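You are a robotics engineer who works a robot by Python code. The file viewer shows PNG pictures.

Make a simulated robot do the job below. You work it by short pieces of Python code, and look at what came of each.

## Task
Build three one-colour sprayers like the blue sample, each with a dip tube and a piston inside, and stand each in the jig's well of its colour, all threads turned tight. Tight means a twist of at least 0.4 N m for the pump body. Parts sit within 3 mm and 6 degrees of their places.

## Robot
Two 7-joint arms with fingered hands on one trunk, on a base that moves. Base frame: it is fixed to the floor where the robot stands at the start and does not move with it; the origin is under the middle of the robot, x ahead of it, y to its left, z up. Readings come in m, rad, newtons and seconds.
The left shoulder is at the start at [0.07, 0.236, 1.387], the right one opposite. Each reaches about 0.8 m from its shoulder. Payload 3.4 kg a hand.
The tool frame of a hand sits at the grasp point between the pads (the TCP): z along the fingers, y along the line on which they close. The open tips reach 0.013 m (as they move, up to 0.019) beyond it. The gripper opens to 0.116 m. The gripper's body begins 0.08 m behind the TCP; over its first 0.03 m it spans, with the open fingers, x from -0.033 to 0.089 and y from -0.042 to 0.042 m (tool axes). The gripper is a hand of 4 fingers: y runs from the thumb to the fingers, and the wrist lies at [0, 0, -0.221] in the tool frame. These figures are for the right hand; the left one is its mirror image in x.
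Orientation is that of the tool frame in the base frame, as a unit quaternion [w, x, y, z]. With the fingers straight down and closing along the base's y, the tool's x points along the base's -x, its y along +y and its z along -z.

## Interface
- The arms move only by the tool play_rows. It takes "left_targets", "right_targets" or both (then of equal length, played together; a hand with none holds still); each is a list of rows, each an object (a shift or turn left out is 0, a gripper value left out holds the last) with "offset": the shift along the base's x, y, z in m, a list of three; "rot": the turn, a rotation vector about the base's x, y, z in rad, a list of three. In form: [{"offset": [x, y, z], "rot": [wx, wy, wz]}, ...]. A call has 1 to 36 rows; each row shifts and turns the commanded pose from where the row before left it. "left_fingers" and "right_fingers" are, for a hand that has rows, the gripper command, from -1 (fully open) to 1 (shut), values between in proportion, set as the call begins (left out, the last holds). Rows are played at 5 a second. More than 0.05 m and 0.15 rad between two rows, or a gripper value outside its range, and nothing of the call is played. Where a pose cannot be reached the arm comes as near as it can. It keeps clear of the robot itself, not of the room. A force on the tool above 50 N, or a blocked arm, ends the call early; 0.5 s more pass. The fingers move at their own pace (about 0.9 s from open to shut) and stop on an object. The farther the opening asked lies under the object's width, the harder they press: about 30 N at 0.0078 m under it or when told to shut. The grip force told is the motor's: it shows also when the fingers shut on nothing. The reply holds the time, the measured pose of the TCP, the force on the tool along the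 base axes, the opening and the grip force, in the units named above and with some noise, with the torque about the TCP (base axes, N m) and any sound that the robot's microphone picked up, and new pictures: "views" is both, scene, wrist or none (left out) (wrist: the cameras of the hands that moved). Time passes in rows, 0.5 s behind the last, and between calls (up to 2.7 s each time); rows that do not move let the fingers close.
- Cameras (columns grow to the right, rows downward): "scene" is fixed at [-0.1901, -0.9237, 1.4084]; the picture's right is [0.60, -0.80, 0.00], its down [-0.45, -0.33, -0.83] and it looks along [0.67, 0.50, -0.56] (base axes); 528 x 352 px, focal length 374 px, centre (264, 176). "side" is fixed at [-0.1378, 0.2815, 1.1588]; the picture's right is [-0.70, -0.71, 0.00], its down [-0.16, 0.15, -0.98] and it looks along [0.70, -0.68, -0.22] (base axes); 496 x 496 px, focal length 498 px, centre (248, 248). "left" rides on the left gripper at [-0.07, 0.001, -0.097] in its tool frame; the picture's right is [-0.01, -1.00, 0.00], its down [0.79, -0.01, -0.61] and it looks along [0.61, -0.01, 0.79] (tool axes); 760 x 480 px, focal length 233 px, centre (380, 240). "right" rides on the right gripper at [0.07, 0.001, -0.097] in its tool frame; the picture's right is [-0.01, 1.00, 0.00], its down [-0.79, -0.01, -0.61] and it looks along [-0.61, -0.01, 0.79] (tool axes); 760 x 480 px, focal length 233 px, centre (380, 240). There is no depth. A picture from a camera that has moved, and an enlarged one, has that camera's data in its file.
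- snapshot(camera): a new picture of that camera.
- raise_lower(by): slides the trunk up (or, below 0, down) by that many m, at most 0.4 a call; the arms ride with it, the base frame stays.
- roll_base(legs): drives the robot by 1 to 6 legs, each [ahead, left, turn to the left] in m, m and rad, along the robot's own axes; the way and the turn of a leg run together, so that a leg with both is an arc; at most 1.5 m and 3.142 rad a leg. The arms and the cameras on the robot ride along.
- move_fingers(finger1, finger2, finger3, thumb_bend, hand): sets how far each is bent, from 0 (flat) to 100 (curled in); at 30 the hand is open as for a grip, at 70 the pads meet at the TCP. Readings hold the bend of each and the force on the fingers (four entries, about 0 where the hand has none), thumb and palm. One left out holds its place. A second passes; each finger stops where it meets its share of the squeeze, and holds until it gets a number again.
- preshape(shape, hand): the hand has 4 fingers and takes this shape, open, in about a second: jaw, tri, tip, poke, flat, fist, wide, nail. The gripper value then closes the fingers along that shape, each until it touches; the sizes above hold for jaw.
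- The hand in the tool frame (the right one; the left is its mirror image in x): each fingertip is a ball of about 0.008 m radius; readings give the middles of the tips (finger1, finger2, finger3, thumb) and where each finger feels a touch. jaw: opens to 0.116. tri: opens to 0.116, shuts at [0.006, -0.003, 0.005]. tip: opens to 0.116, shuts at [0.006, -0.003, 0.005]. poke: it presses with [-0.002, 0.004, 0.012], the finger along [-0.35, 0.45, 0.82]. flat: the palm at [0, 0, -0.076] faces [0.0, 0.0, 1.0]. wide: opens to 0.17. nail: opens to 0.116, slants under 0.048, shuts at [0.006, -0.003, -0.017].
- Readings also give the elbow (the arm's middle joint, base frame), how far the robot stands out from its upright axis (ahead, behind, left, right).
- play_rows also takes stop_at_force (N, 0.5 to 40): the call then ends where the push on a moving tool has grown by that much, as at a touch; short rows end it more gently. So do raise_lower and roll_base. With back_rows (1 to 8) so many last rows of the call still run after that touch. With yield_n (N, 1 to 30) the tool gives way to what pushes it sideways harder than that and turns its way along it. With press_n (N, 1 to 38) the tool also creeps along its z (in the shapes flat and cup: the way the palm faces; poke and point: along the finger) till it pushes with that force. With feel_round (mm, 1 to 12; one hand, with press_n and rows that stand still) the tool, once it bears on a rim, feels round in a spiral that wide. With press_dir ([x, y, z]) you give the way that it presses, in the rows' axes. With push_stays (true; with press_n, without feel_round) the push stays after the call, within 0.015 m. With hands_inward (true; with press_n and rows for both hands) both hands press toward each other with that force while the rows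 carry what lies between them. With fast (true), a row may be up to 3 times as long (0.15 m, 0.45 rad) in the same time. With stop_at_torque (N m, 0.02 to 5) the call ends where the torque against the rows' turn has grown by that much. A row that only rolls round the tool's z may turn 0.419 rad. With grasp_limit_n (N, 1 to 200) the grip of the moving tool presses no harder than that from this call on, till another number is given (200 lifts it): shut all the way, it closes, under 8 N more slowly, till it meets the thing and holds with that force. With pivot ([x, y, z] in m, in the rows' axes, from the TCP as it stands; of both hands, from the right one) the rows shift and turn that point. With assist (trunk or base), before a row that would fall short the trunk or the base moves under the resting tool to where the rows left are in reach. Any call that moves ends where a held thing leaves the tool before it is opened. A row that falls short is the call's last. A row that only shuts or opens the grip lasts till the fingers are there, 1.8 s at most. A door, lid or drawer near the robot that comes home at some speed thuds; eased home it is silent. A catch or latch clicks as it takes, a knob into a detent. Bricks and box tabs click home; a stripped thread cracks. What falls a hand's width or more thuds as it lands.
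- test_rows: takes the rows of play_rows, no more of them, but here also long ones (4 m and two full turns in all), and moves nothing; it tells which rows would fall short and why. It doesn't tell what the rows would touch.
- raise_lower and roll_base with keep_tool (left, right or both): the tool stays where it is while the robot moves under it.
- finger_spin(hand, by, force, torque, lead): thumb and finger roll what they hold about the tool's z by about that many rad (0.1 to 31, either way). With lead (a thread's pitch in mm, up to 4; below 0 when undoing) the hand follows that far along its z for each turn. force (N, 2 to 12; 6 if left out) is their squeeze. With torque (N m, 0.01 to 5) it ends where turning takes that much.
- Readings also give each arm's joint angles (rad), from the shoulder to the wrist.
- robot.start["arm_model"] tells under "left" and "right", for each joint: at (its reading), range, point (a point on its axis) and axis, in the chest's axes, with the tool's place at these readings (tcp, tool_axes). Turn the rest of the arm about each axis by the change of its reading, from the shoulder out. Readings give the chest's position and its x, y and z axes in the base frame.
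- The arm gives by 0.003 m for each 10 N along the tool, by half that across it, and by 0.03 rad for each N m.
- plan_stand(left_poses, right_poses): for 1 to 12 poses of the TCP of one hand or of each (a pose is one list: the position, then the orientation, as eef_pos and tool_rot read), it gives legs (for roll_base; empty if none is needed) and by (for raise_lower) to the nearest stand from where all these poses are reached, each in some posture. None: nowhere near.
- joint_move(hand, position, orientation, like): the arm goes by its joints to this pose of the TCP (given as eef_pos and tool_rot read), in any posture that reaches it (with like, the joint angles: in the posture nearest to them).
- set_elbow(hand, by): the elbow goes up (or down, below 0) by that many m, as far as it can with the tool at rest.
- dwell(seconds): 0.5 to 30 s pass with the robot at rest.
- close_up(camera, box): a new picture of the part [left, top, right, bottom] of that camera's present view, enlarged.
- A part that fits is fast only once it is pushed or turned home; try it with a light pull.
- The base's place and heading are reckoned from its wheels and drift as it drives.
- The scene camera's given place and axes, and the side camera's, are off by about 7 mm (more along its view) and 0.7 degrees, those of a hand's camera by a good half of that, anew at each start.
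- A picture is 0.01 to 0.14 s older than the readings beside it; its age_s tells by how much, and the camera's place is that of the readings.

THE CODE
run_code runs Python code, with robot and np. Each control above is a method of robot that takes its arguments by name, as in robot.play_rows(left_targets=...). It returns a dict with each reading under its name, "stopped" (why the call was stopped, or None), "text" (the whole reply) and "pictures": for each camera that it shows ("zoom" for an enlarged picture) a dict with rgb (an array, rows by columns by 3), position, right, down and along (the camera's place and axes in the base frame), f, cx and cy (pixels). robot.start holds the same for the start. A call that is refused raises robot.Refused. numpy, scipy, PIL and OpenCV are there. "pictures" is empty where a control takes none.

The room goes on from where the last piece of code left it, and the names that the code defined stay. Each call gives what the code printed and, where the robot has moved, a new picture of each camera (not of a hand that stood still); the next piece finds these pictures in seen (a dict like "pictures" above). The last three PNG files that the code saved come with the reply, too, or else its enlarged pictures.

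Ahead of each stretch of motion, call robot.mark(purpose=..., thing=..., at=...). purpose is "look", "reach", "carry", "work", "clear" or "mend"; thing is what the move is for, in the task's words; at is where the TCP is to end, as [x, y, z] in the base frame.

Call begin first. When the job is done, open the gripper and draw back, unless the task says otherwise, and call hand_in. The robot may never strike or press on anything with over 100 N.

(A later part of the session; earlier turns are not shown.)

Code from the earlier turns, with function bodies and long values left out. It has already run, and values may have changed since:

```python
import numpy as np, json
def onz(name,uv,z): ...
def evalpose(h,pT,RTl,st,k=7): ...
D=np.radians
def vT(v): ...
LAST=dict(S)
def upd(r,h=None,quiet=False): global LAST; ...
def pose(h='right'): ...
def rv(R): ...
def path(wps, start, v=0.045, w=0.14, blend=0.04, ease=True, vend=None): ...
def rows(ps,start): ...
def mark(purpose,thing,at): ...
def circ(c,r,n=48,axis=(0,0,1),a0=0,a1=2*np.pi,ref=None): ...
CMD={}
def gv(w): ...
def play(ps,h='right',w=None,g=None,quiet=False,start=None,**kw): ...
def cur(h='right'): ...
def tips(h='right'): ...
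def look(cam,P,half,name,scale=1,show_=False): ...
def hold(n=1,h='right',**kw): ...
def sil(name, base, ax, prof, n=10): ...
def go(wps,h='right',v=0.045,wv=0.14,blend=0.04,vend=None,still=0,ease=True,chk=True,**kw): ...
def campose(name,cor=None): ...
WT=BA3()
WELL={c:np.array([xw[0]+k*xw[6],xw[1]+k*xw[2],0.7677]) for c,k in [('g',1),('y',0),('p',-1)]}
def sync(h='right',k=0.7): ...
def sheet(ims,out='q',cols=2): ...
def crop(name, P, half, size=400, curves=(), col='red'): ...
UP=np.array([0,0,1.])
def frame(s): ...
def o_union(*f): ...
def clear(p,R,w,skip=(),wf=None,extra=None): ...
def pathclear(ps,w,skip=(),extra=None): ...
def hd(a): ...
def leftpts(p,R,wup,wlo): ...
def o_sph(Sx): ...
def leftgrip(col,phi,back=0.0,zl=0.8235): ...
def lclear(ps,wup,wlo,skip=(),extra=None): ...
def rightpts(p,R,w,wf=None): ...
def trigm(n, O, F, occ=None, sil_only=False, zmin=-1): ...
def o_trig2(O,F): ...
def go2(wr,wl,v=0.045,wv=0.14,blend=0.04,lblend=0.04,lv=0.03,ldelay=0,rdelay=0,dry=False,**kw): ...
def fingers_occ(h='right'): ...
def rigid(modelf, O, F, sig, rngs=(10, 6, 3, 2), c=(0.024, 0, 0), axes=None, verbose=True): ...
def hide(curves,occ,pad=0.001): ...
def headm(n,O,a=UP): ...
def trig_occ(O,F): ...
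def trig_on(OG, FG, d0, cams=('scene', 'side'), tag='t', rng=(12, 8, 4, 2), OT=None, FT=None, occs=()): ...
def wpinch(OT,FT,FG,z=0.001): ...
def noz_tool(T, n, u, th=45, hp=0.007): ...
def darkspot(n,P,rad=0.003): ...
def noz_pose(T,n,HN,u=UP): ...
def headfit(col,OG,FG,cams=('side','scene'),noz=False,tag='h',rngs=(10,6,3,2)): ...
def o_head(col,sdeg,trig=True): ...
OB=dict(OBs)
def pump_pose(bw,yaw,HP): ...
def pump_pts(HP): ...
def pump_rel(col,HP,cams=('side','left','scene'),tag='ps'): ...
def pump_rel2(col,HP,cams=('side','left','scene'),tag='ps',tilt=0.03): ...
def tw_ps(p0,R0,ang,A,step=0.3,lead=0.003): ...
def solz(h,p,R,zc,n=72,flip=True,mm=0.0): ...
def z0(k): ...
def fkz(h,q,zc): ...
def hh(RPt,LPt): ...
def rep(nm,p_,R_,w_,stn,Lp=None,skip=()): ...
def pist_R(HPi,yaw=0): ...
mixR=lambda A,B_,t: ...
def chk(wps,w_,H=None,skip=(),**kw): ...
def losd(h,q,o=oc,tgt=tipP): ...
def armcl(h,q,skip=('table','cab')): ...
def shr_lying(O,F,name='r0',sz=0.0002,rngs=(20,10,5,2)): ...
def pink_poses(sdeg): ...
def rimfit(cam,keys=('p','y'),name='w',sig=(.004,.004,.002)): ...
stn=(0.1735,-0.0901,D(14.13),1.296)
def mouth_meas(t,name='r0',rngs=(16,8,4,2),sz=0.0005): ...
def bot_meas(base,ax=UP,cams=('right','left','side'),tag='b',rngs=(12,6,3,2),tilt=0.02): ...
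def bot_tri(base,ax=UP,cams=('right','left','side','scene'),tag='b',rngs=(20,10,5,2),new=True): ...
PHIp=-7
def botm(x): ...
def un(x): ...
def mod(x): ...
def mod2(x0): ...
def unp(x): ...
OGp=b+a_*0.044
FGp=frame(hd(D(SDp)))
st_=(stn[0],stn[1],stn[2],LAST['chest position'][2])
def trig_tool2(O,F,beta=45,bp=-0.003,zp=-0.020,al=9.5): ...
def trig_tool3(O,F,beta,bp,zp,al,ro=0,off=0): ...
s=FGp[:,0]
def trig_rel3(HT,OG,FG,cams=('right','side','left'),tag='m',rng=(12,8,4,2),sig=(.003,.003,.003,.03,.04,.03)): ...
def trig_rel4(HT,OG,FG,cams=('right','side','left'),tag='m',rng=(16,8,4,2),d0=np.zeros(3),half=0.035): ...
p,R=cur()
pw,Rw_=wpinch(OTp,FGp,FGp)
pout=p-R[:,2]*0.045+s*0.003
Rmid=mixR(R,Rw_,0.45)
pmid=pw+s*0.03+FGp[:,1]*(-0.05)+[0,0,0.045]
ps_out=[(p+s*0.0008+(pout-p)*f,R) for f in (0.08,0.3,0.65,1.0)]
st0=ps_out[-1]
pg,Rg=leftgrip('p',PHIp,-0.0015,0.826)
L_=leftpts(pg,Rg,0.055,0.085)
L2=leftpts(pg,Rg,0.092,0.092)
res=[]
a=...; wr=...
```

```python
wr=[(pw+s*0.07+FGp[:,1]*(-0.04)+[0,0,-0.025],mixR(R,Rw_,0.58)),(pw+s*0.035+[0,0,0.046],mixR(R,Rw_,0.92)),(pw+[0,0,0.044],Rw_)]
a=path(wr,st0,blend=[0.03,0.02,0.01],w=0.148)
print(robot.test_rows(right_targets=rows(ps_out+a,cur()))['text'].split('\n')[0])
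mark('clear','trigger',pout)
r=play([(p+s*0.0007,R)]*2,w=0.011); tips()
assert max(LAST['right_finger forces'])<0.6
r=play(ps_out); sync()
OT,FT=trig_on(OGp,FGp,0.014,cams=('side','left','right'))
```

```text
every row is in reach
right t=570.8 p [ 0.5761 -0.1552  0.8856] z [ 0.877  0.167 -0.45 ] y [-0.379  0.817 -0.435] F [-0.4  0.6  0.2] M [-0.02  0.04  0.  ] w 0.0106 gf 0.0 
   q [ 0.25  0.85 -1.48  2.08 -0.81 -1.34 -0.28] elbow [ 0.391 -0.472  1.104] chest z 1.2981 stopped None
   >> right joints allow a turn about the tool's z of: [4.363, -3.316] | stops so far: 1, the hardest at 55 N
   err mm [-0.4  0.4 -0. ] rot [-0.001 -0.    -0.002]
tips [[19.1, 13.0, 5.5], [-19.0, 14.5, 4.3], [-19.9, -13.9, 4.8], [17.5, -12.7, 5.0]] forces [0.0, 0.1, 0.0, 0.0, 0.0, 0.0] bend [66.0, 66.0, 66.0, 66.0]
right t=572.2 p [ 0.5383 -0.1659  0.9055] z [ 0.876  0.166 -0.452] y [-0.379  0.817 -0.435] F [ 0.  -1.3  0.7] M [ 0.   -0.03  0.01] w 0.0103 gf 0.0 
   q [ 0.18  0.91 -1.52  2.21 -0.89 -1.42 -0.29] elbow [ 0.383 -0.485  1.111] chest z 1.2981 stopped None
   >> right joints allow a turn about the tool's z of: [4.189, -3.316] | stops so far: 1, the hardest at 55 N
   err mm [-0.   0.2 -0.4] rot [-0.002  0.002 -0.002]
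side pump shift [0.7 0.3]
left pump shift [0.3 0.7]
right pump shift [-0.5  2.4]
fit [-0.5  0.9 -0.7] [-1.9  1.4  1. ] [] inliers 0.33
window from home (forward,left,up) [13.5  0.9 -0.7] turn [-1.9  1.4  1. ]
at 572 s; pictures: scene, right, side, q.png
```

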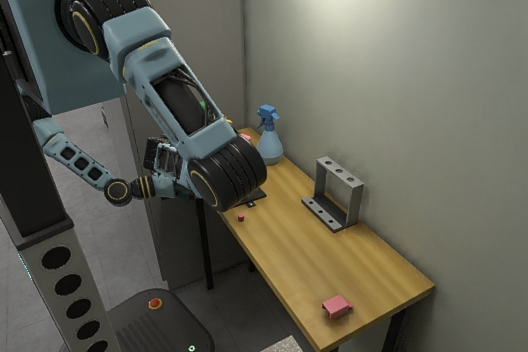

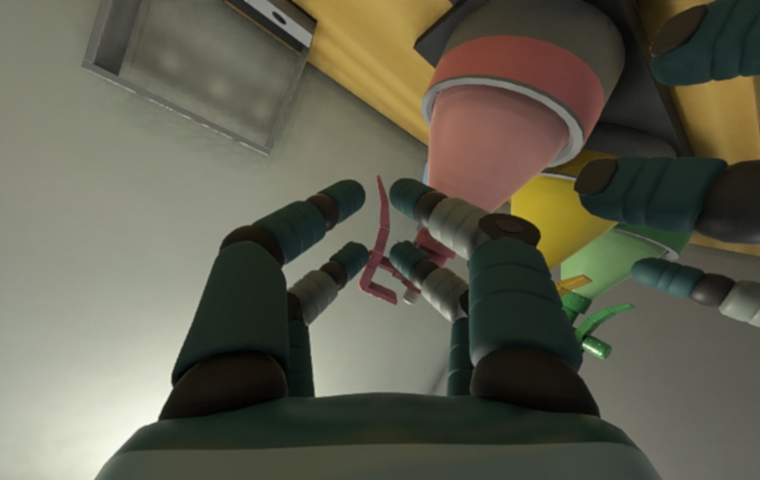

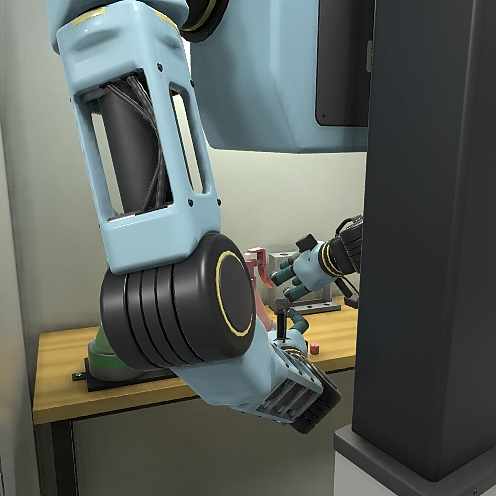

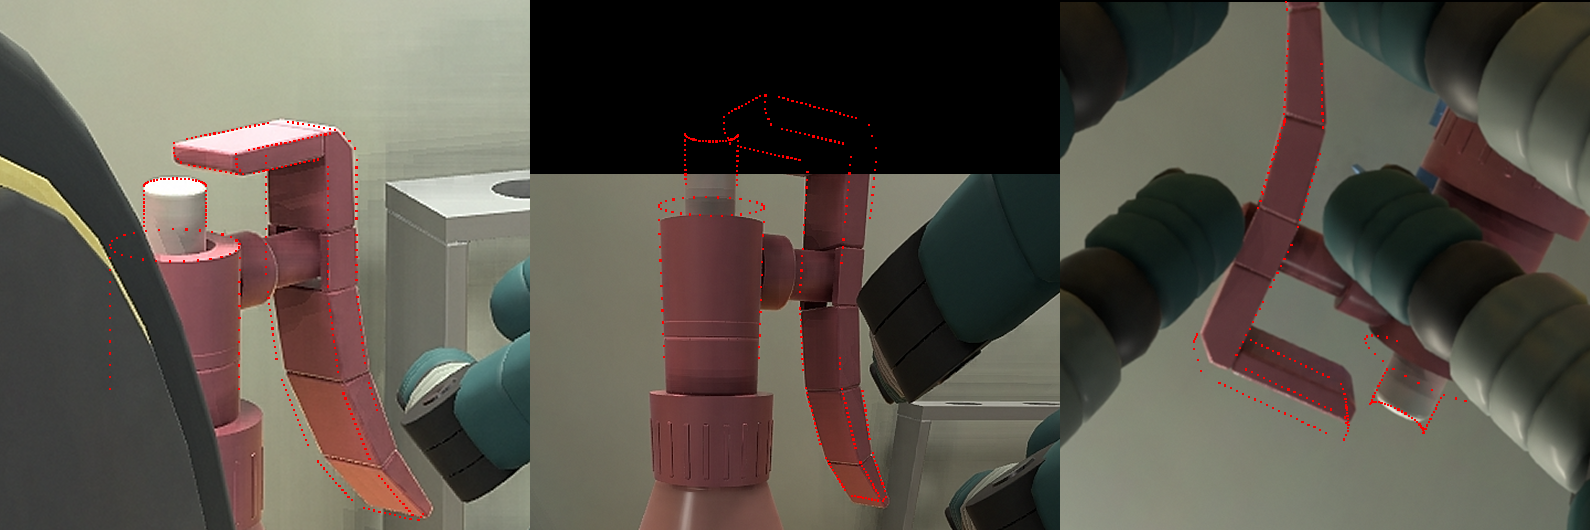

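```python
OTp=OGp+s*0.0135; pw,Rw_=wpinch(OTp,FGp,FGp); wr[-1]=(pw+[0,0,0.044],Rw_)
a,bl=go2(wr,[(pg,Rg)],blend=[0.03,0.02,0.01],wv=0.148,lv=0.022,ldelay=8,dry=True)
print(min(round(hh(rightpts(*a[i],0.028),leftpts(*bl[i],0.092,0.092))) for i in range(len(a))),pathclear(a,0.028),lclear(bl,0.092,0.092))
mark('reach','trigger',pw)
r=go2(wr,[(pg,Rg)],blend=[0.03,0.02,0.01],wv=0.148,lv=0.022,ldelay=8,right_fingers=gv(0.028)); sync(); sync('left')
pl,Rl=pose('left'); print('bottle axis in left tool',np.round(1000*Rl.T@(np.r_[OGp[:2],0.845]-pl),1))
```

```text
17 every row is in reach
left fingertips at the last pose, as now bent (base frame): [[0.51, -0.284, 0.864], [0.51, -0.284, 0.826], [0.453, -0.376, 0.827], [0.453, -0.376, 0.865]]
right fingertips at the last pose, as now bent (base frame): [[0.492, -0.365, 0.973], [0.493, -0.403, 0.974], [0.466, -0.403, 0.973], [0.466, -0.366, 0.973]]
11 {'pbot': 12} {'ybot': 8, 'wells': 5, 'pbot': 5}
right t=576.1 p [ 0.5937 -0.1536  0.9785] z [-0.    -0.006 -1.   ] y [ 0.911  0.413 -0.003] F [-0.2  0.5  0.1] M [ 0.01 -0.02 -0.02] w 0.0279 gf 0.1 
   q [ 0.49  0.6  -0.69  2.06  0.83 -1.97  0.74] elbow [ 0.46  -0.406  1.103] chest z 1.2992 stopped None
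   >> left joints allow a turn about the tool's z of: [0.0, -2.269] | right joints allow a turn about the tool's z of: [2.269, -4.014] | stops so far: 1, the hardest at 55 N
left t=576.1 p [ 0.5687 -0.1022  0.8458] z [ 0.991 -0.137  0.001] y [ 0.137  0.991 -0.004] F [ 0.1  0.  -0.2] M [0.04 0.01 0.  ] w 0.093 gf 0.0 
   q [-0.15 -0.12 -0.88  1.    0.69  0.8   0.84] elbow [0.173 0.096 1.03 ] chest z 1.2992 stopped None
   >> left joints allow a turn about the tool's z of: [0.0, -2.269] | right joints allow a turn about the tool's z of: [2.269, -4.014] | stops so far: 1, the hardest at 55 N
    right err mm [ 0.2 -0.1 -0. ] [-0.006  0.     0.003]
    left err mm [-0.3  0.2  0.8] [-0.004 -0.001 -0.016]
bottle axis in left tool [0.8 0.4 1.5]
at 576 s; pictures: scene, right, left, side
```

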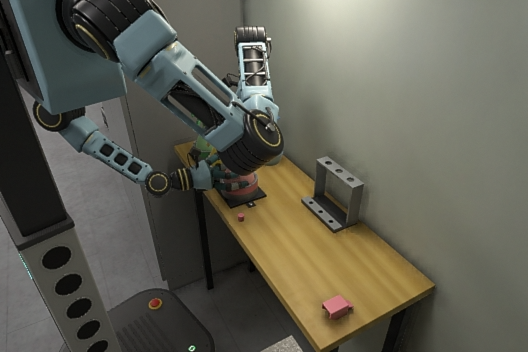

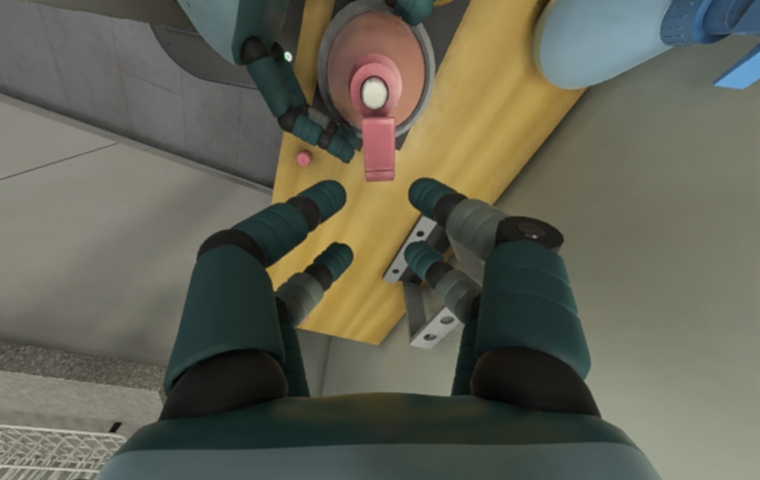

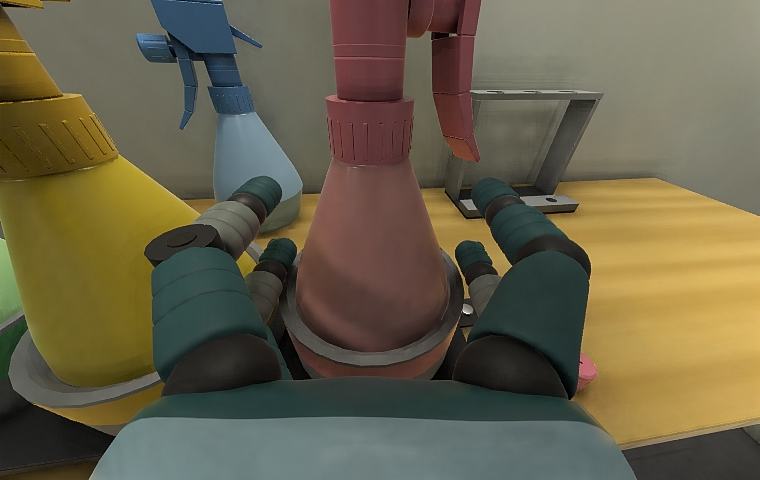

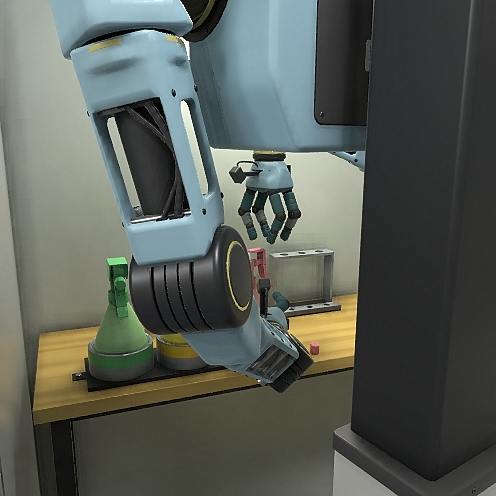

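```python
mark('work','bottle',pg)
r=play([cur('left')]*2,'left',g=1,grasp_limit_n=4,quiet=True); r=hold(3,'left'); tips('left')
def head_top(OG,FG,d,n='r0',cams=('right',),half=0.04):
    occ=np.concatenate([fingers_occ(h) for h in ('right','left')]); pics=[]
    for cam in cams: look(cam,OG+FG[:,0]*0.02,half,n+cam); pics.append(n+cam)
    def hm(O,F):
        o=[]
        for k in pics:
            b=O-F[:,2]*0.044
            o+=hide(headm(k,O,F[:,2])+[(k,circ(b+F[:,2]*0.021,0.0163,24,F[:,2],-1.6,1.6,campose(k)[0]-b))]+sil(k,b,F[:,2],[(0.001,0.0163),(0.021,0.0163)],6),np.r_[occ,trig_occ(O+F[:,0]*d,F)],0.001)
        return o
    O,F,m1=rigid(hm,OG,FG,(.003,.003,.0005,.01,.01,.0001),(16,8,4,2),c=(0,0,0))
    OT,FT,m2=rigid(lambda O,F:hide(sum([trigm(k,O,F) for k in pics],[]),occ,0.001),O+F[:,0]*d,F,(.003,.003,.0005,.03,.02,.08),(16,8,4,2),axes=F)
    W=OT+FT[:,0]*0.024; print('head rel well',np.round(1000*(O-WELL['p']),1),'axis',np.round(F[:,2],3),'window',np.round(1000*FG.T@(W-O),1),'turn',np.round(np.degrees(FG.T@rv(FT@FG.T)),1),'heading by window %.1f'%np.degrees(np.arctan2(*(W-O)[[1,0]])))
    sheet([crop(k,O+F[:,0]*0.02,half,530,[C for kk,C in m1+m2 if kk==k]) for k in pics],'q',3); return O,F,OT,FT
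O_,F_,OT,FT=head_top(OGp,FGp,0.0135,cams=('right',))
```

```text
left t=579.3 p [ 0.5686 -0.1022  0.8459] z [ 0.991 -0.134 -0.   ] y [ 0.134  0.991 -0.004] F [-0.3  0.7  1.3] M [-0.01 -0.    0.03] w 0.0538 gf 3.9 
   q [-0.15 -0.12 -0.88  1.01  0.69  0.8   0.84] elbow [0.175 0.096 1.03 ] chest z 1.2992 stopped None
   >> left joints allow a turn about the tool's z of: [0.0, -2.269] | stops so far: 1, the hardest at 55 N
   err mm [-0.2  0.   0.3] rot [-0.003  0.001 -0.007]
tips [[-19.0, 32.4, 5.7], [19.6, 48.4, 4.8], [19.3, -43.3, 4.5], [-18.9, -27.6, 4.7]] forces [3.0, 3.2, 3.5, 0.0, 2.8, 0.0] bend [53.0, 42.0, 46.0, 56.0]
fit [-0.4  0.2 -0.1] [-0.3 -0.1 -0. ] [] inliers 0.54
fit [ 0.2  0.7 -0.2] [-3.2 -0.2  0. ] [] inliers 0.48
head rel well [ -0.6   0.8 160.7] axis [-0.002  0.005  1.   ] window [37.7  0.7  0. ] turn [-3.2 -0.6  0. ] heading by window -64.7
at 579 s; pictures: scene, left, side, q.png
```

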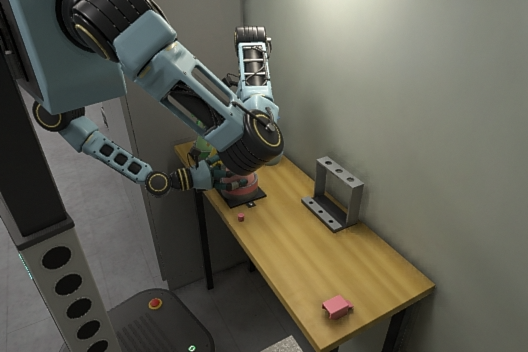

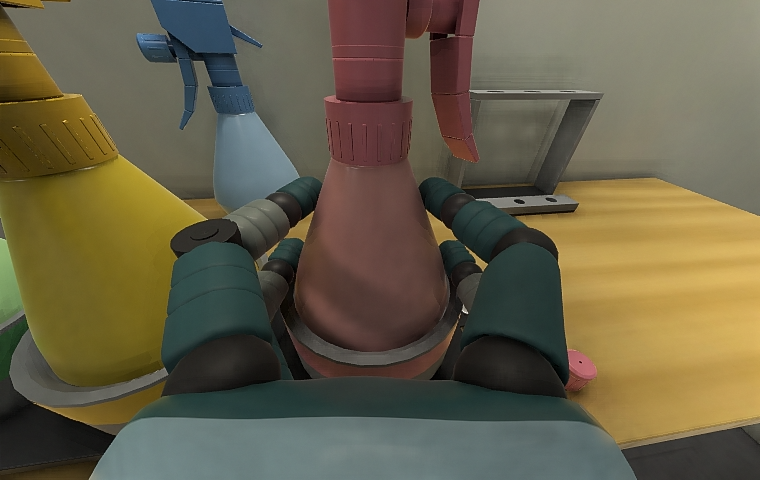

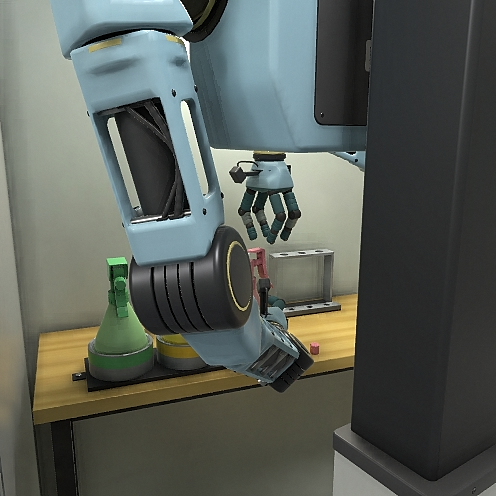

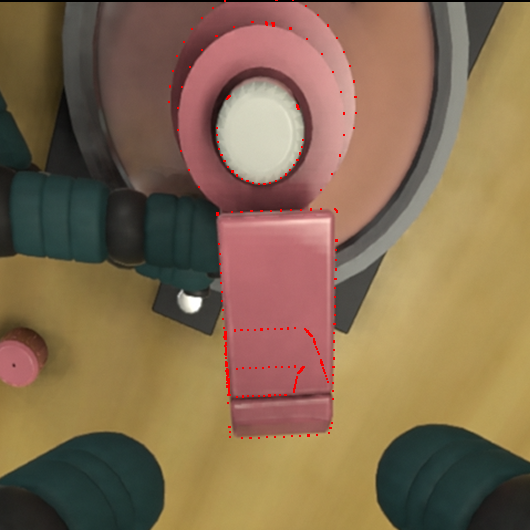

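```python
OGp=O_; SDp=-65.3; FGp=frame(hd(D(SDp))); s=FGp[:,0]
pw,Rw_=wpinch(OT,FT,FGp); OB['pbot']=o_union(o_head('p',SDp,trig=False),o_trig2(OT,FT))
mark('reach','trigger',pw)
wps=[(pw+[0,0,0.032],Rw_),(pw,Rw_)]; ps=path(wps,cur(),v=0.018,blend=0.005); print(pathclear(ps,0.028))
r=go(wps,v=0.018,blend=0.005,still=1); sync()
O_,F_,OT,FT=head_top(OGp,FGp,0.0137,cams=('right',))
p,R=pose(); print('tips in trigger frame',np.round(1000*((p+np.array(LAST['right_fingertips'])@R.T)-OT)@FT,1).tolist())
look('side',OGp+s*0.03,0.04,'aside'); look('left',OGp+s*0.03,0.04,'aleft')
sheet([crop(n,OGp+s*0.03,0.04,600,[C for _,C in trigm(n,OT,FT)]) for n in('aside','aleft')],'q2',2)
```

```text
{'pbot': 5}
right t=580.8 p [ 0.5941 -0.1522  0.934 ] z [-0.005  0.004 -1.   ] y [ 0.907  0.42  -0.003] F [ 0.   1.  -0.3] M [-0.01  0.03  0.01] w 0.0279 gf 0.0 
   q [ 0.51  0.68 -0.84  2.    0.85 -1.78  0.75] elbow [ 0.459 -0.422  1.111] chest z 1.2992 stopped None
   >> right joints allow a turn about the tool's z of: [2.443, -4.014] | stops so far: 1, the hardest at 55 N
   err mm [ 0.   0.9 -0.5] rot [0.004 0.005 0.003]
fit [ 0.7 -0.1 -0.1] [-0.2  0.1  0. ] [] inliers 0.51
fit [-0.2 -0.4 -0.2] [-4.8  0.2 -0.9] [] inliers 0.47
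head rel well [  0.1   0.7 160.7] axis [0.001 0.003 1.   ] window [37.5 -0.4 -0.2] turn [-4.9  0.1 -0.9] heading by window -66.0
tips in trigger frame [[22.7, 22.2, 2.7], [60.3, 23.0, 2.0], [61.4, -20.3, -1.0], [24.3, -21.4, -0.7]]
at 581 s; pictures: scene, right, side, q.png, q2.png
```

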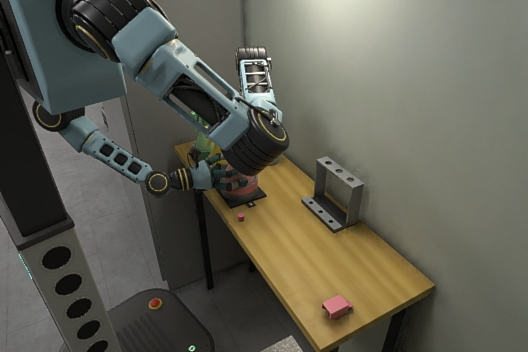

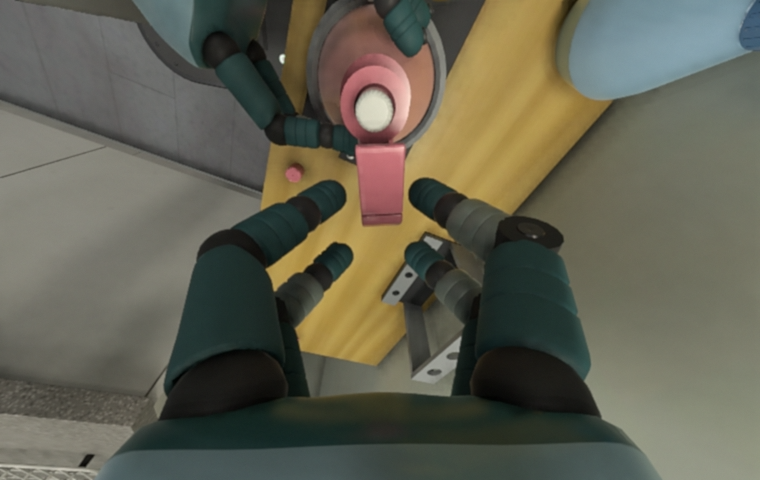

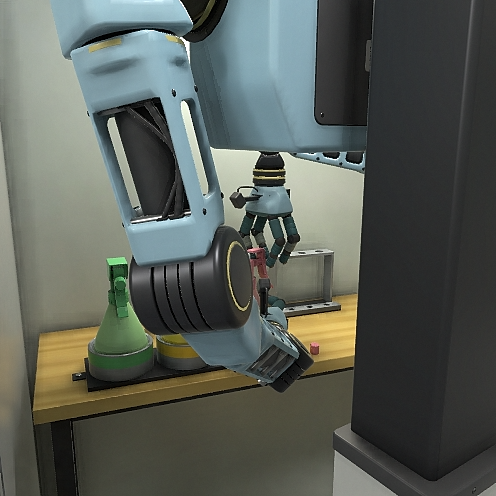

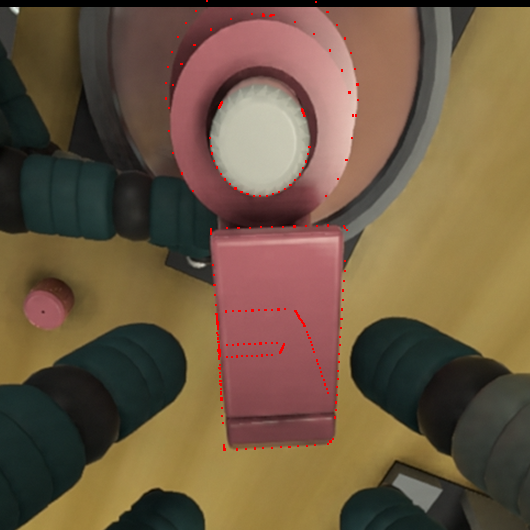

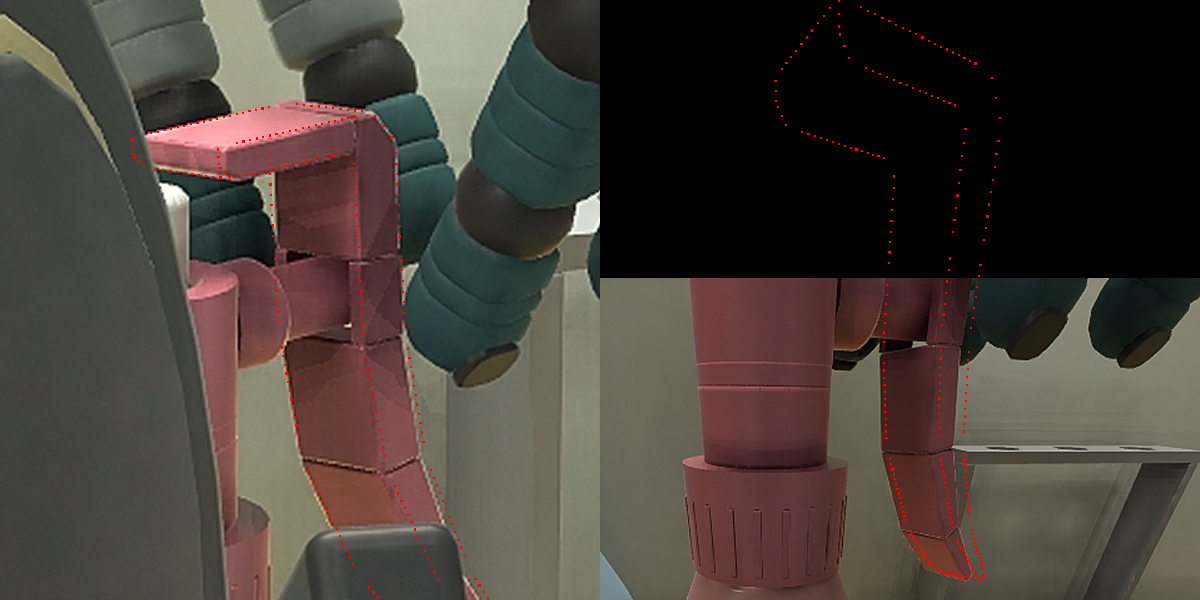

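```python
p,R=cur(); p1=p+s*0.001-FGp[:,1]*0.0004
play([(p1,R)]*2,g=1,grasp_limit_n=8,quiet=True); hold(1); tips(); sync()
O_,F_,OT,FT=head_top(OGp,FGp,0.0137,cams=('right',))
```

```text
right t=582.6 p [ 0.5929 -0.1526  0.9342] z [-0.005  0.004 -1.   ] y [ 0.907  0.42  -0.003] F [-0.1  0.3  0.2] M [-0.    0.01 -0.06] w 0.0084 gf 8.6 
   q [ 0.51  0.68 -0.83  2.    0.85 -1.78  0.75] elbow [ 0.459 -0.425  1.113] chest z 1.2992 stopped None
   >> right joints allow a turn about the tool's z of: [2.443, -4.014] | stops so far: 1, the hardest at 55 N
   err mm [-1.2  1.   0.1] rot [0.003 0.003 0.002]
tips [[18.6, 14.9, 4.6], [-19.0, 5.5, 4.1], [-19.5, -6.8, 4.1], [18.1, -13.8, 3.3]] forces [7.0, 0.0, 0.0, 0.1, 7.0, 0.0] bend [66.0, 71.0, 71.0, 65.0]
fit [-0.1  1.  -0.2] [-0.2  0.1  0. ] [] inliers 0.45
fit [ 0.6  0.4 -0.2] [-0.3 -0.1  0.1] [] inliers 0.36
head rel well [ -0.7   1.7 160.6] axis [0.002 0.004 1.   ] window [38.3  0.4 -0.1] turn [-0.5 -0.3  0.1] heading by window -64.7
at 583 s; pictures: scene, right, side, q.png
```

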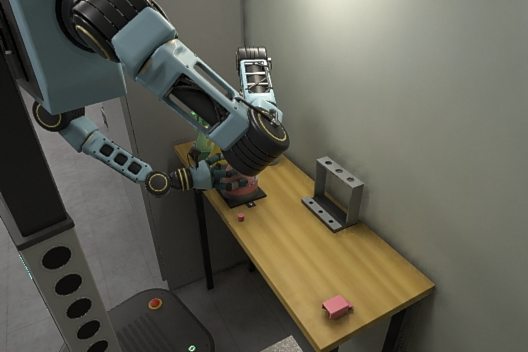

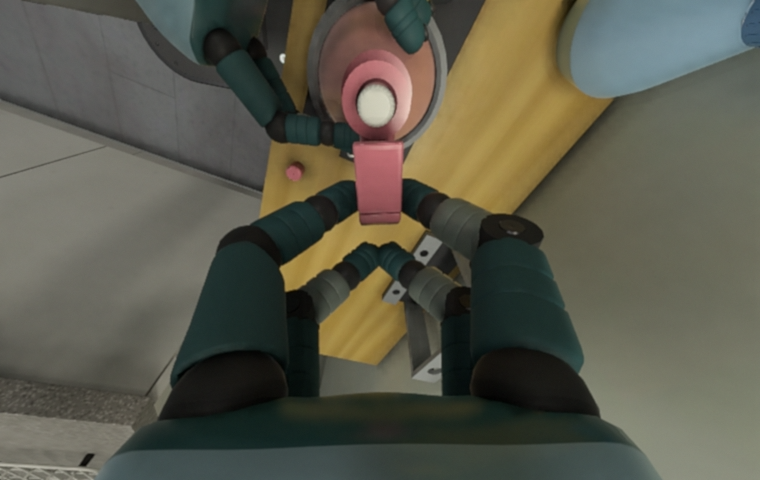

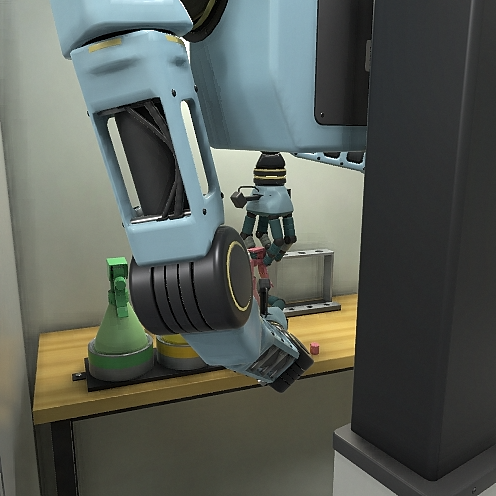

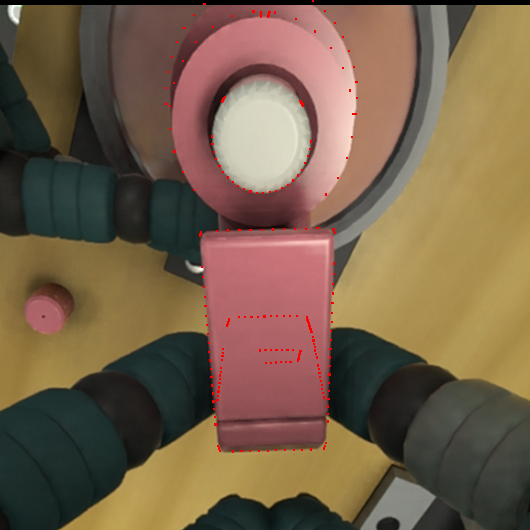

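```python
p,R=cur(); P0t=p.copy(); mark('work','trigger',p-s*0.0225)
ps=[(p-s*k+[0,0,0.0004],R) for k in (0.002,0.005,0.008,0.011,0.0135,0.016,0.018,0.018)]
r=play(ps,stop_at_force=12); sync(); upd(r,'left'); tips()
print('moved',np.round(1000*FGp.T@(pose()[0]-P0t),1),'F along',vT(LAST['right_wrist_force'])@s)
O_,F_,OT,FT=head_top(OGp-s*0.002,FGp,0.002,cams=('right',))
```

```text
right t=584.6 p [ 0.5871 -0.138   0.9359] z [-0.005  0.004 -1.   ] y [ 0.908  0.419 -0.003] F [ 0.7 -2.2  0. ] M [ 0.01  0.   -0.03] w 0.0084 gf 8.5 
   q [ 0.52  0.64 -0.86  2.    0.83 -1.8   0.78] elbow [ 0.461 -0.411  1.105] chest z 1.2992 stopped None
   >> right joints allow a turn about the tool's z of: [2.443, -4.014] | heard: snap | stops so far: 1, the hardest at 55 N
   err mm [ 1.4 -1.5  1.3] rot [ 0.002  0.002 -0.   ]
left t=584.6 p [ 0.5683 -0.1018  0.8463] z [ 0.99  -0.139  0.002] y [ 0.139  0.99  -0.005] F [-1.   2.4  3. ] M [-0.12 -0.02  0.01] w 0.0533 gf 3.5 
   q [-0.15 -0.12 -0.88  1.01  0.69  0.8   0.84] elbow [0.175 0.094 1.027] chest z 1.2992 stopped None
   >> right joints allow a turn about the tool's z of: [2.443, -4.014] | heard: snap | stops so far: 1, the hardest at 55 N
tips [[18.6, 14.9, 4.6], [-19.0, 5.5, 4.1], [-19.5, -6.8, 4.1], [18.2, -12.3, 3.5]] forces [7.2, 0.0, 0.0, 0.0, 6.9, 0.0] bend [66.0, 71.0, 71.0, 65.0]
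moved [-16.1   0.6   1.7] F along 2.296889884999905
fit [ 0.   0.8 -0. ] [-0.3 -0.2  0. ] [] inliers 0.60
fit [-1.6  1.2 -0. ] [-0.2  0.2  0.5] [] inliers 0.42
head rel well [ -1.4   3.4 160.7] axis [-0.003  0.004  1.   ] window [24.4  1.2  0.1] turn [-0.2 -0.1  0.5] heading by window -62.4
at 585 s; pictures: scene, right, left, side, q.png
```

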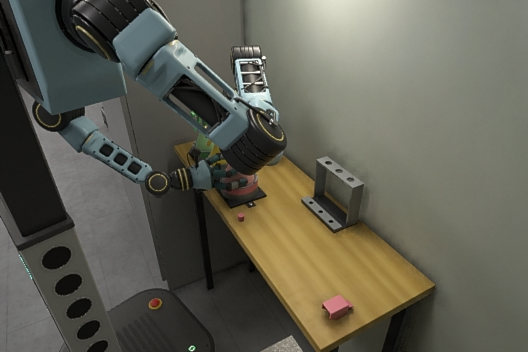

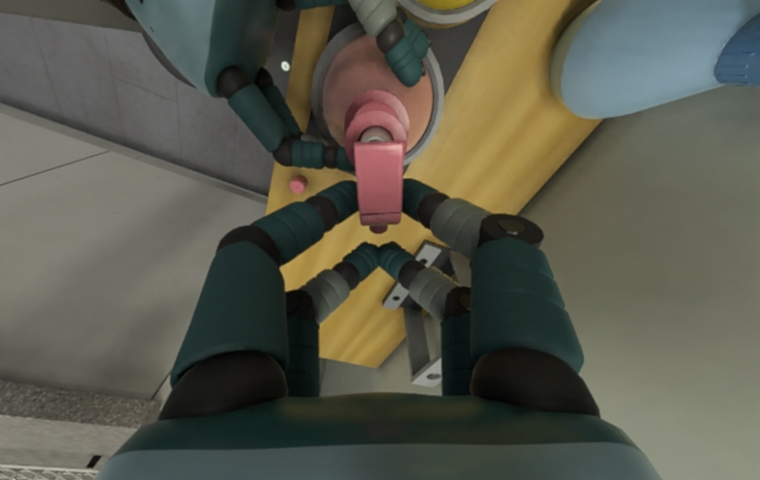

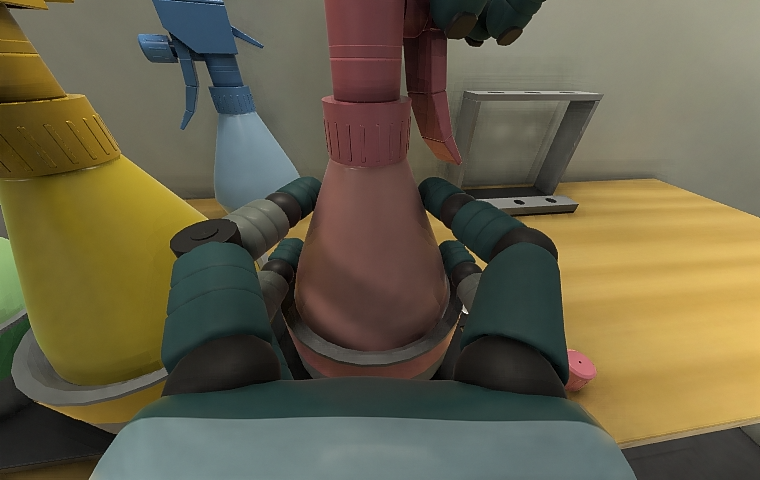

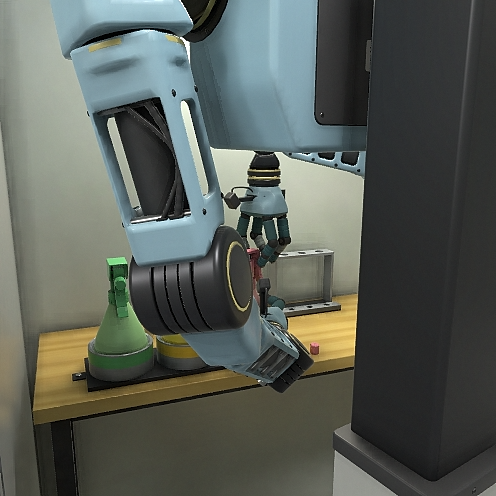

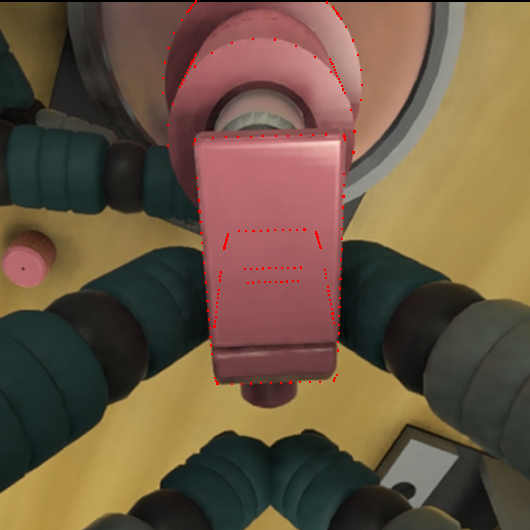

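```python
p,R=pose(); CMD['right']=(p,R); P1t=p.copy()
ps=[(p+s*k-[0,0,0.0008],R) for k in (0.002,0.0045,0.0065,0.0065,0.0065)]
r=play(ps,stop_at_force=8); sync(); upd(r,'left',quiet=True)
print('moved',np.round(1000*FGp.T@(pose()[0]-P1t),1),'F along',vT(LAST['right_wrist_force'])@s,vT(LAST['left_wrist_force'])@s)
O_,F_,OT,FT=head_top(OGp+s*0.003,FGp,0.0,cams=('right',))
```

```text
right t=586.0 p [ 0.5882 -0.1431  0.9345] z [-0.004  0.006 -1.   ] y [ 0.907  0.42  -0.001] F [-0.4  2.7  2.1] M [ 0.01 -0.01  0.01] w 0.0085 gf 7.9 
   q [ 0.52  0.65 -0.85  2.    0.83 -1.79  0.77] elbow [ 0.461 -0.417  1.108] chest z 1.2992 stopped None
   >> right joints allow a turn about the tool's z of: [2.443, -4.014] | stops so far: 1, the hardest at 55 N
   err mm [-1.7  0.8 -0.6] rot [ 0.002 -0.001  0.001]
moved [ 5.1 -1.2 -1.4] F along -2.589676870695843 2.6824844902705403
fit [-0.5  0.5  0. ] [ 0.3 -0.1 -0. ] [] inliers 0.67
fit [0.4 1.2 0.1] [-0.3 -0.1  0.2] [] inliers 0.33
head rel well [  0.1  -1.4 160.8] axis [-0.001 -0.006  1.   ] window [24.4  1.2 -0. ] turn [-0.1  0.2  0.2] heading by window -62.5
at 586 s; pictures: scene, right, left, side, q.png
```

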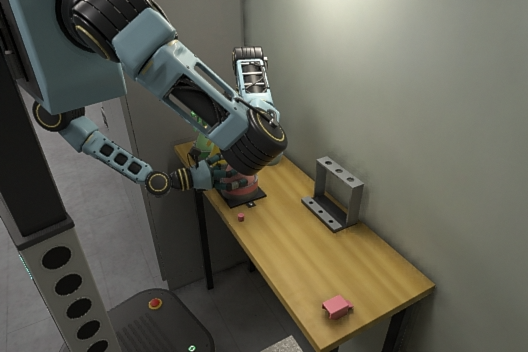

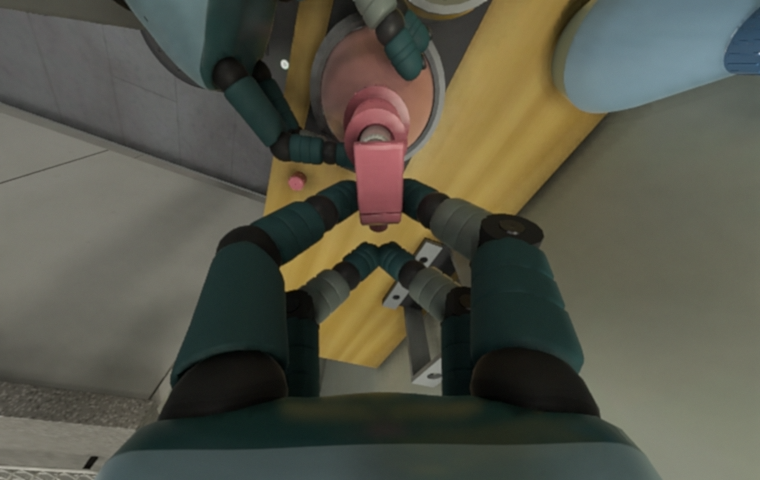

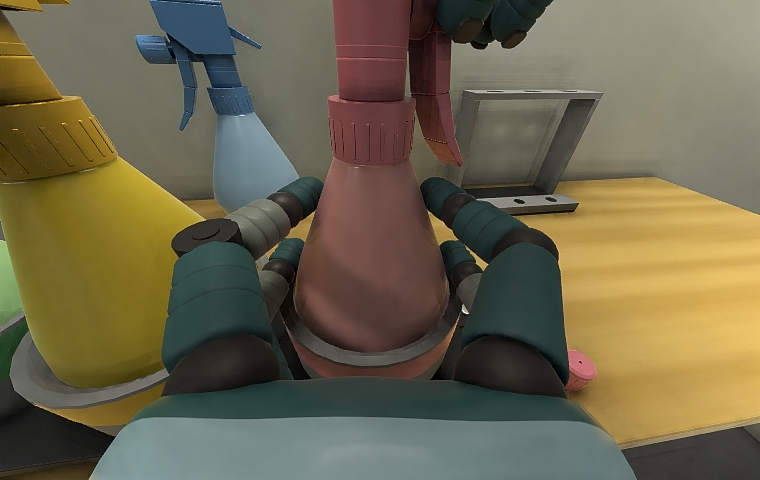

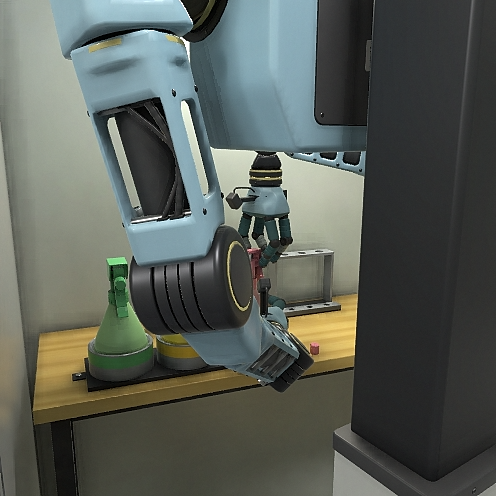

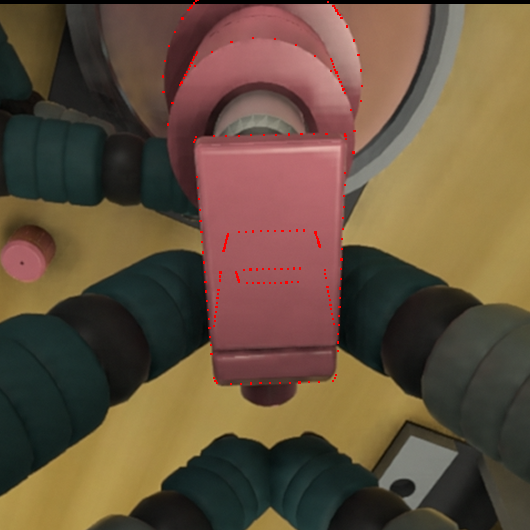

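```python
p,R=cur(); p1=p-s*0.0025+[0,0,0.0005]; mark('clear','trigger',p1+[0,0,0.042])
r=play([(p1,R)]*2,w=0.028,quiet=True); tips(); assert max(LAST['right_finger forces'])<0.6
r=go([(p1+[0,0,0.042],R)],v=0.03); sync()
O_,F_,OT,FT=head_top(OGp,FGp,0.0,cams=('right',))
OGp,FGp=headfit('p',OGp,FGp,cams=('side','right','left')); SDp=np.degrees(np.arctan2(FGp[1,0],FGp[0,0])); s=FGp[:,0]
OB['pbot']=o_head('p',SDp)
Np=np.array(WT['pnoz']); look('right',Np,0.025,'r1'); Np2=onz('r1',darkspot('r1',Np,0.004),Np[2]); print('nozzle',Np2)
Lp=leftpts(*cur('left'),0.055,0.085); st_=(stn[0],stn[1],stn[2],LAST['chest position'][2])
for ua in range(90,390,20):
    pp,RR=noz_tool(Np2,-UP,hd(D(ua)),18); HN_=(RR.T@(Np2-pp),RR.T@-UP); pm_,Rm2=noz_pose(OGp+s*0.072,-s,HN_)
    print(round(np.degrees(np.linalg.norm(rv(RR@R.T)))),round(np.degrees(np.linalg.norm(rv(RR@Rm2.T)))),end=' '); rep(str(ua),pp,RR,0.024,st_,Lp,skip=('pnoz',))
```

```text
tips [[18.8, 23.2, 3.9], [-19.8, 19.9, 4.2], [-18.4, -19.9, 4.5], [18.4, -22.5, 4.2]] forces [0.0, 0.1, 0.0, 0.0, 0.1, 0.0] bend [60.0, 62.0, 62.0, 59.0]
right t=588.4 p [ 0.5878 -0.1408  0.9769] z [-0.004  0.006 -1.   ] y [ 0.907  0.42  -0.001] F [ 1.  -0.3  0.9] M [ 0.05 -0.01 -0.02] w 0.0298 gf 0.1 
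   q [ 0.67  0.71 -0.92  2.06  0.98 -1.83  0.86] elbow [ 0.485 -0.419  1.135] chest z 1.299 stopped None
   >> right joints allow a turn about the tool's z of: [2.269, -4.014] | stops so far: 1, the hardest at 55 N
   err mm [ 0.2  0.3 -0.3] rot [ 0.001 -0.     0.001]
fit [ 0.4  0.7 -0. ] [ 0.1  0.1 -0. ] [] inliers 0.78
fit [ 0.5 -0.1  0.1] [-3.4 -0.8  0.4] [] inliers 0.50
head rel well [ -0.2   1.4 160.7] axis [ 0.001 -0.001  1.   ] window [24.5 -0.1  0.1] turn [-3.4 -0.7  0.4] heading by window -65.4
fit [0.4 0.7 0.8] [ 0.3  0.4 -1.8] [] inliers 0.29
head rel well [ -0.2   1.5 161.6] axis [ 0.007 -0.005  1.   ] spout -67.1
nozzle [ 0.5189 -0.2167  0.7786]
31 93 90 [ 0.519 -0.233  0.782] {'table': 3, 'pbot': 16} L -10 0.65 [ 0.97  0.73 -1.92  1.81  0.88 -1.34  1.61]
19 90 110 [ 0.525 -0.232  0.782] {'table': 3, 'wells': 21} L -16 0.61 [ 0.98  0.74 -1.96  1.86  0.74 -1.33  1.36]
24 92 130 [ 0.529 -0.229  0.782] {'table': 3, 'wells': 11, 'pbot': 21} L -1 0.6 [ 0.66  0.82 -1.63  1.91  0.48 -1.4   0.91]
40 96 150 [ 0.533 -0.225  0.782] {'table': 3, 'wells': 11, 'pbot': 21} L -2 0.56 [ 0.95  0.82 -1.99  1.95  0.47 -1.24  0.8 ]
58 104 170 [ 0.535 -0.22   0.782] {'table': 3, 'wells': 11, 'pbot': 21} L -3 0.53 [ 0.9   0.88 -1.97  1.99  0.35 -1.14  0.47]
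77 113 190 [ 0.535 -0.214  0.782] {'table': 3, 'wells': 11, 'pbot': 21} L -8 0.51 [ 0.83  0.96 -1.89  2.01  0.29 -1.02  0.1 ]
97 124 210 [ 0.533 -0.208  0.782] {'table': 3, 'wells': 18, 'pbot': 28} L -11 0.51 [ 0.72  1.03 -1.77  2.01  0.31 -0.88 -0.34]
116 137 230 [ 0.529 -0.204  0.782] {'table': 3, 'wells': 23} L 4 0.52 [ 0.62  1.07 -1.63  1.99  0.44 -0.77 -0.84]
136 150 250 [ 0.525 -0.201  0.782] {'table': 3, 'wells': 27} L 19 0.56 [ 0.56  1.08 -1.53  1.96  0.65 -0.71 -1.39]
156 164 270 [ 0.519 -0.2    0.782] {'table': 3, 'wells': 21} L 21 0.6 [ 0.56  1.08 -1.48  1.91  0.89 -0.72 -1.93]
175 178 290 [ 0.513 -0.201  0.782] {'table': 3, 'wells': 15, 'pbot': 25} L 7 0.65 [ 0.6   1.05 -1.49  1.86 -2.05  0.79  0.74]
165 168 310 [ 0.508 -0.204  0.782] {'table': 3, 'wells': 10, 'pbot': 20} L -4 0.7 [ 0.67  1.01 -1.53  1.81 -1.93  0.89  0.35]
145 154 330 [ 0.505 -0.208  0.782] {'table': 3, 'wells': 15, 'pbot': 25} L -10 0.75 [ 0.74  0.96 -1.59  1.77 -1.88  0.99  0.01]
126 141 350 [ 0.503 -0.214  0.782] {'table': 3, 'wells': 10, 'pbot': 20} L -5 0.78 [ 0.81  0.9  -1.65  1.73 -1.87  1.09 -0.29]
106 128 370 [ 0.503 -0.22   0.782] {'table': 3, 'wells': 14, 'pbot': 24} L -2 0.8 [ 0.86  0.85 -1.71  1.71 -1.9   1.17 -0.56]
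at 588 s; pictures: scene, right, left, side, q.png, hq.png
```

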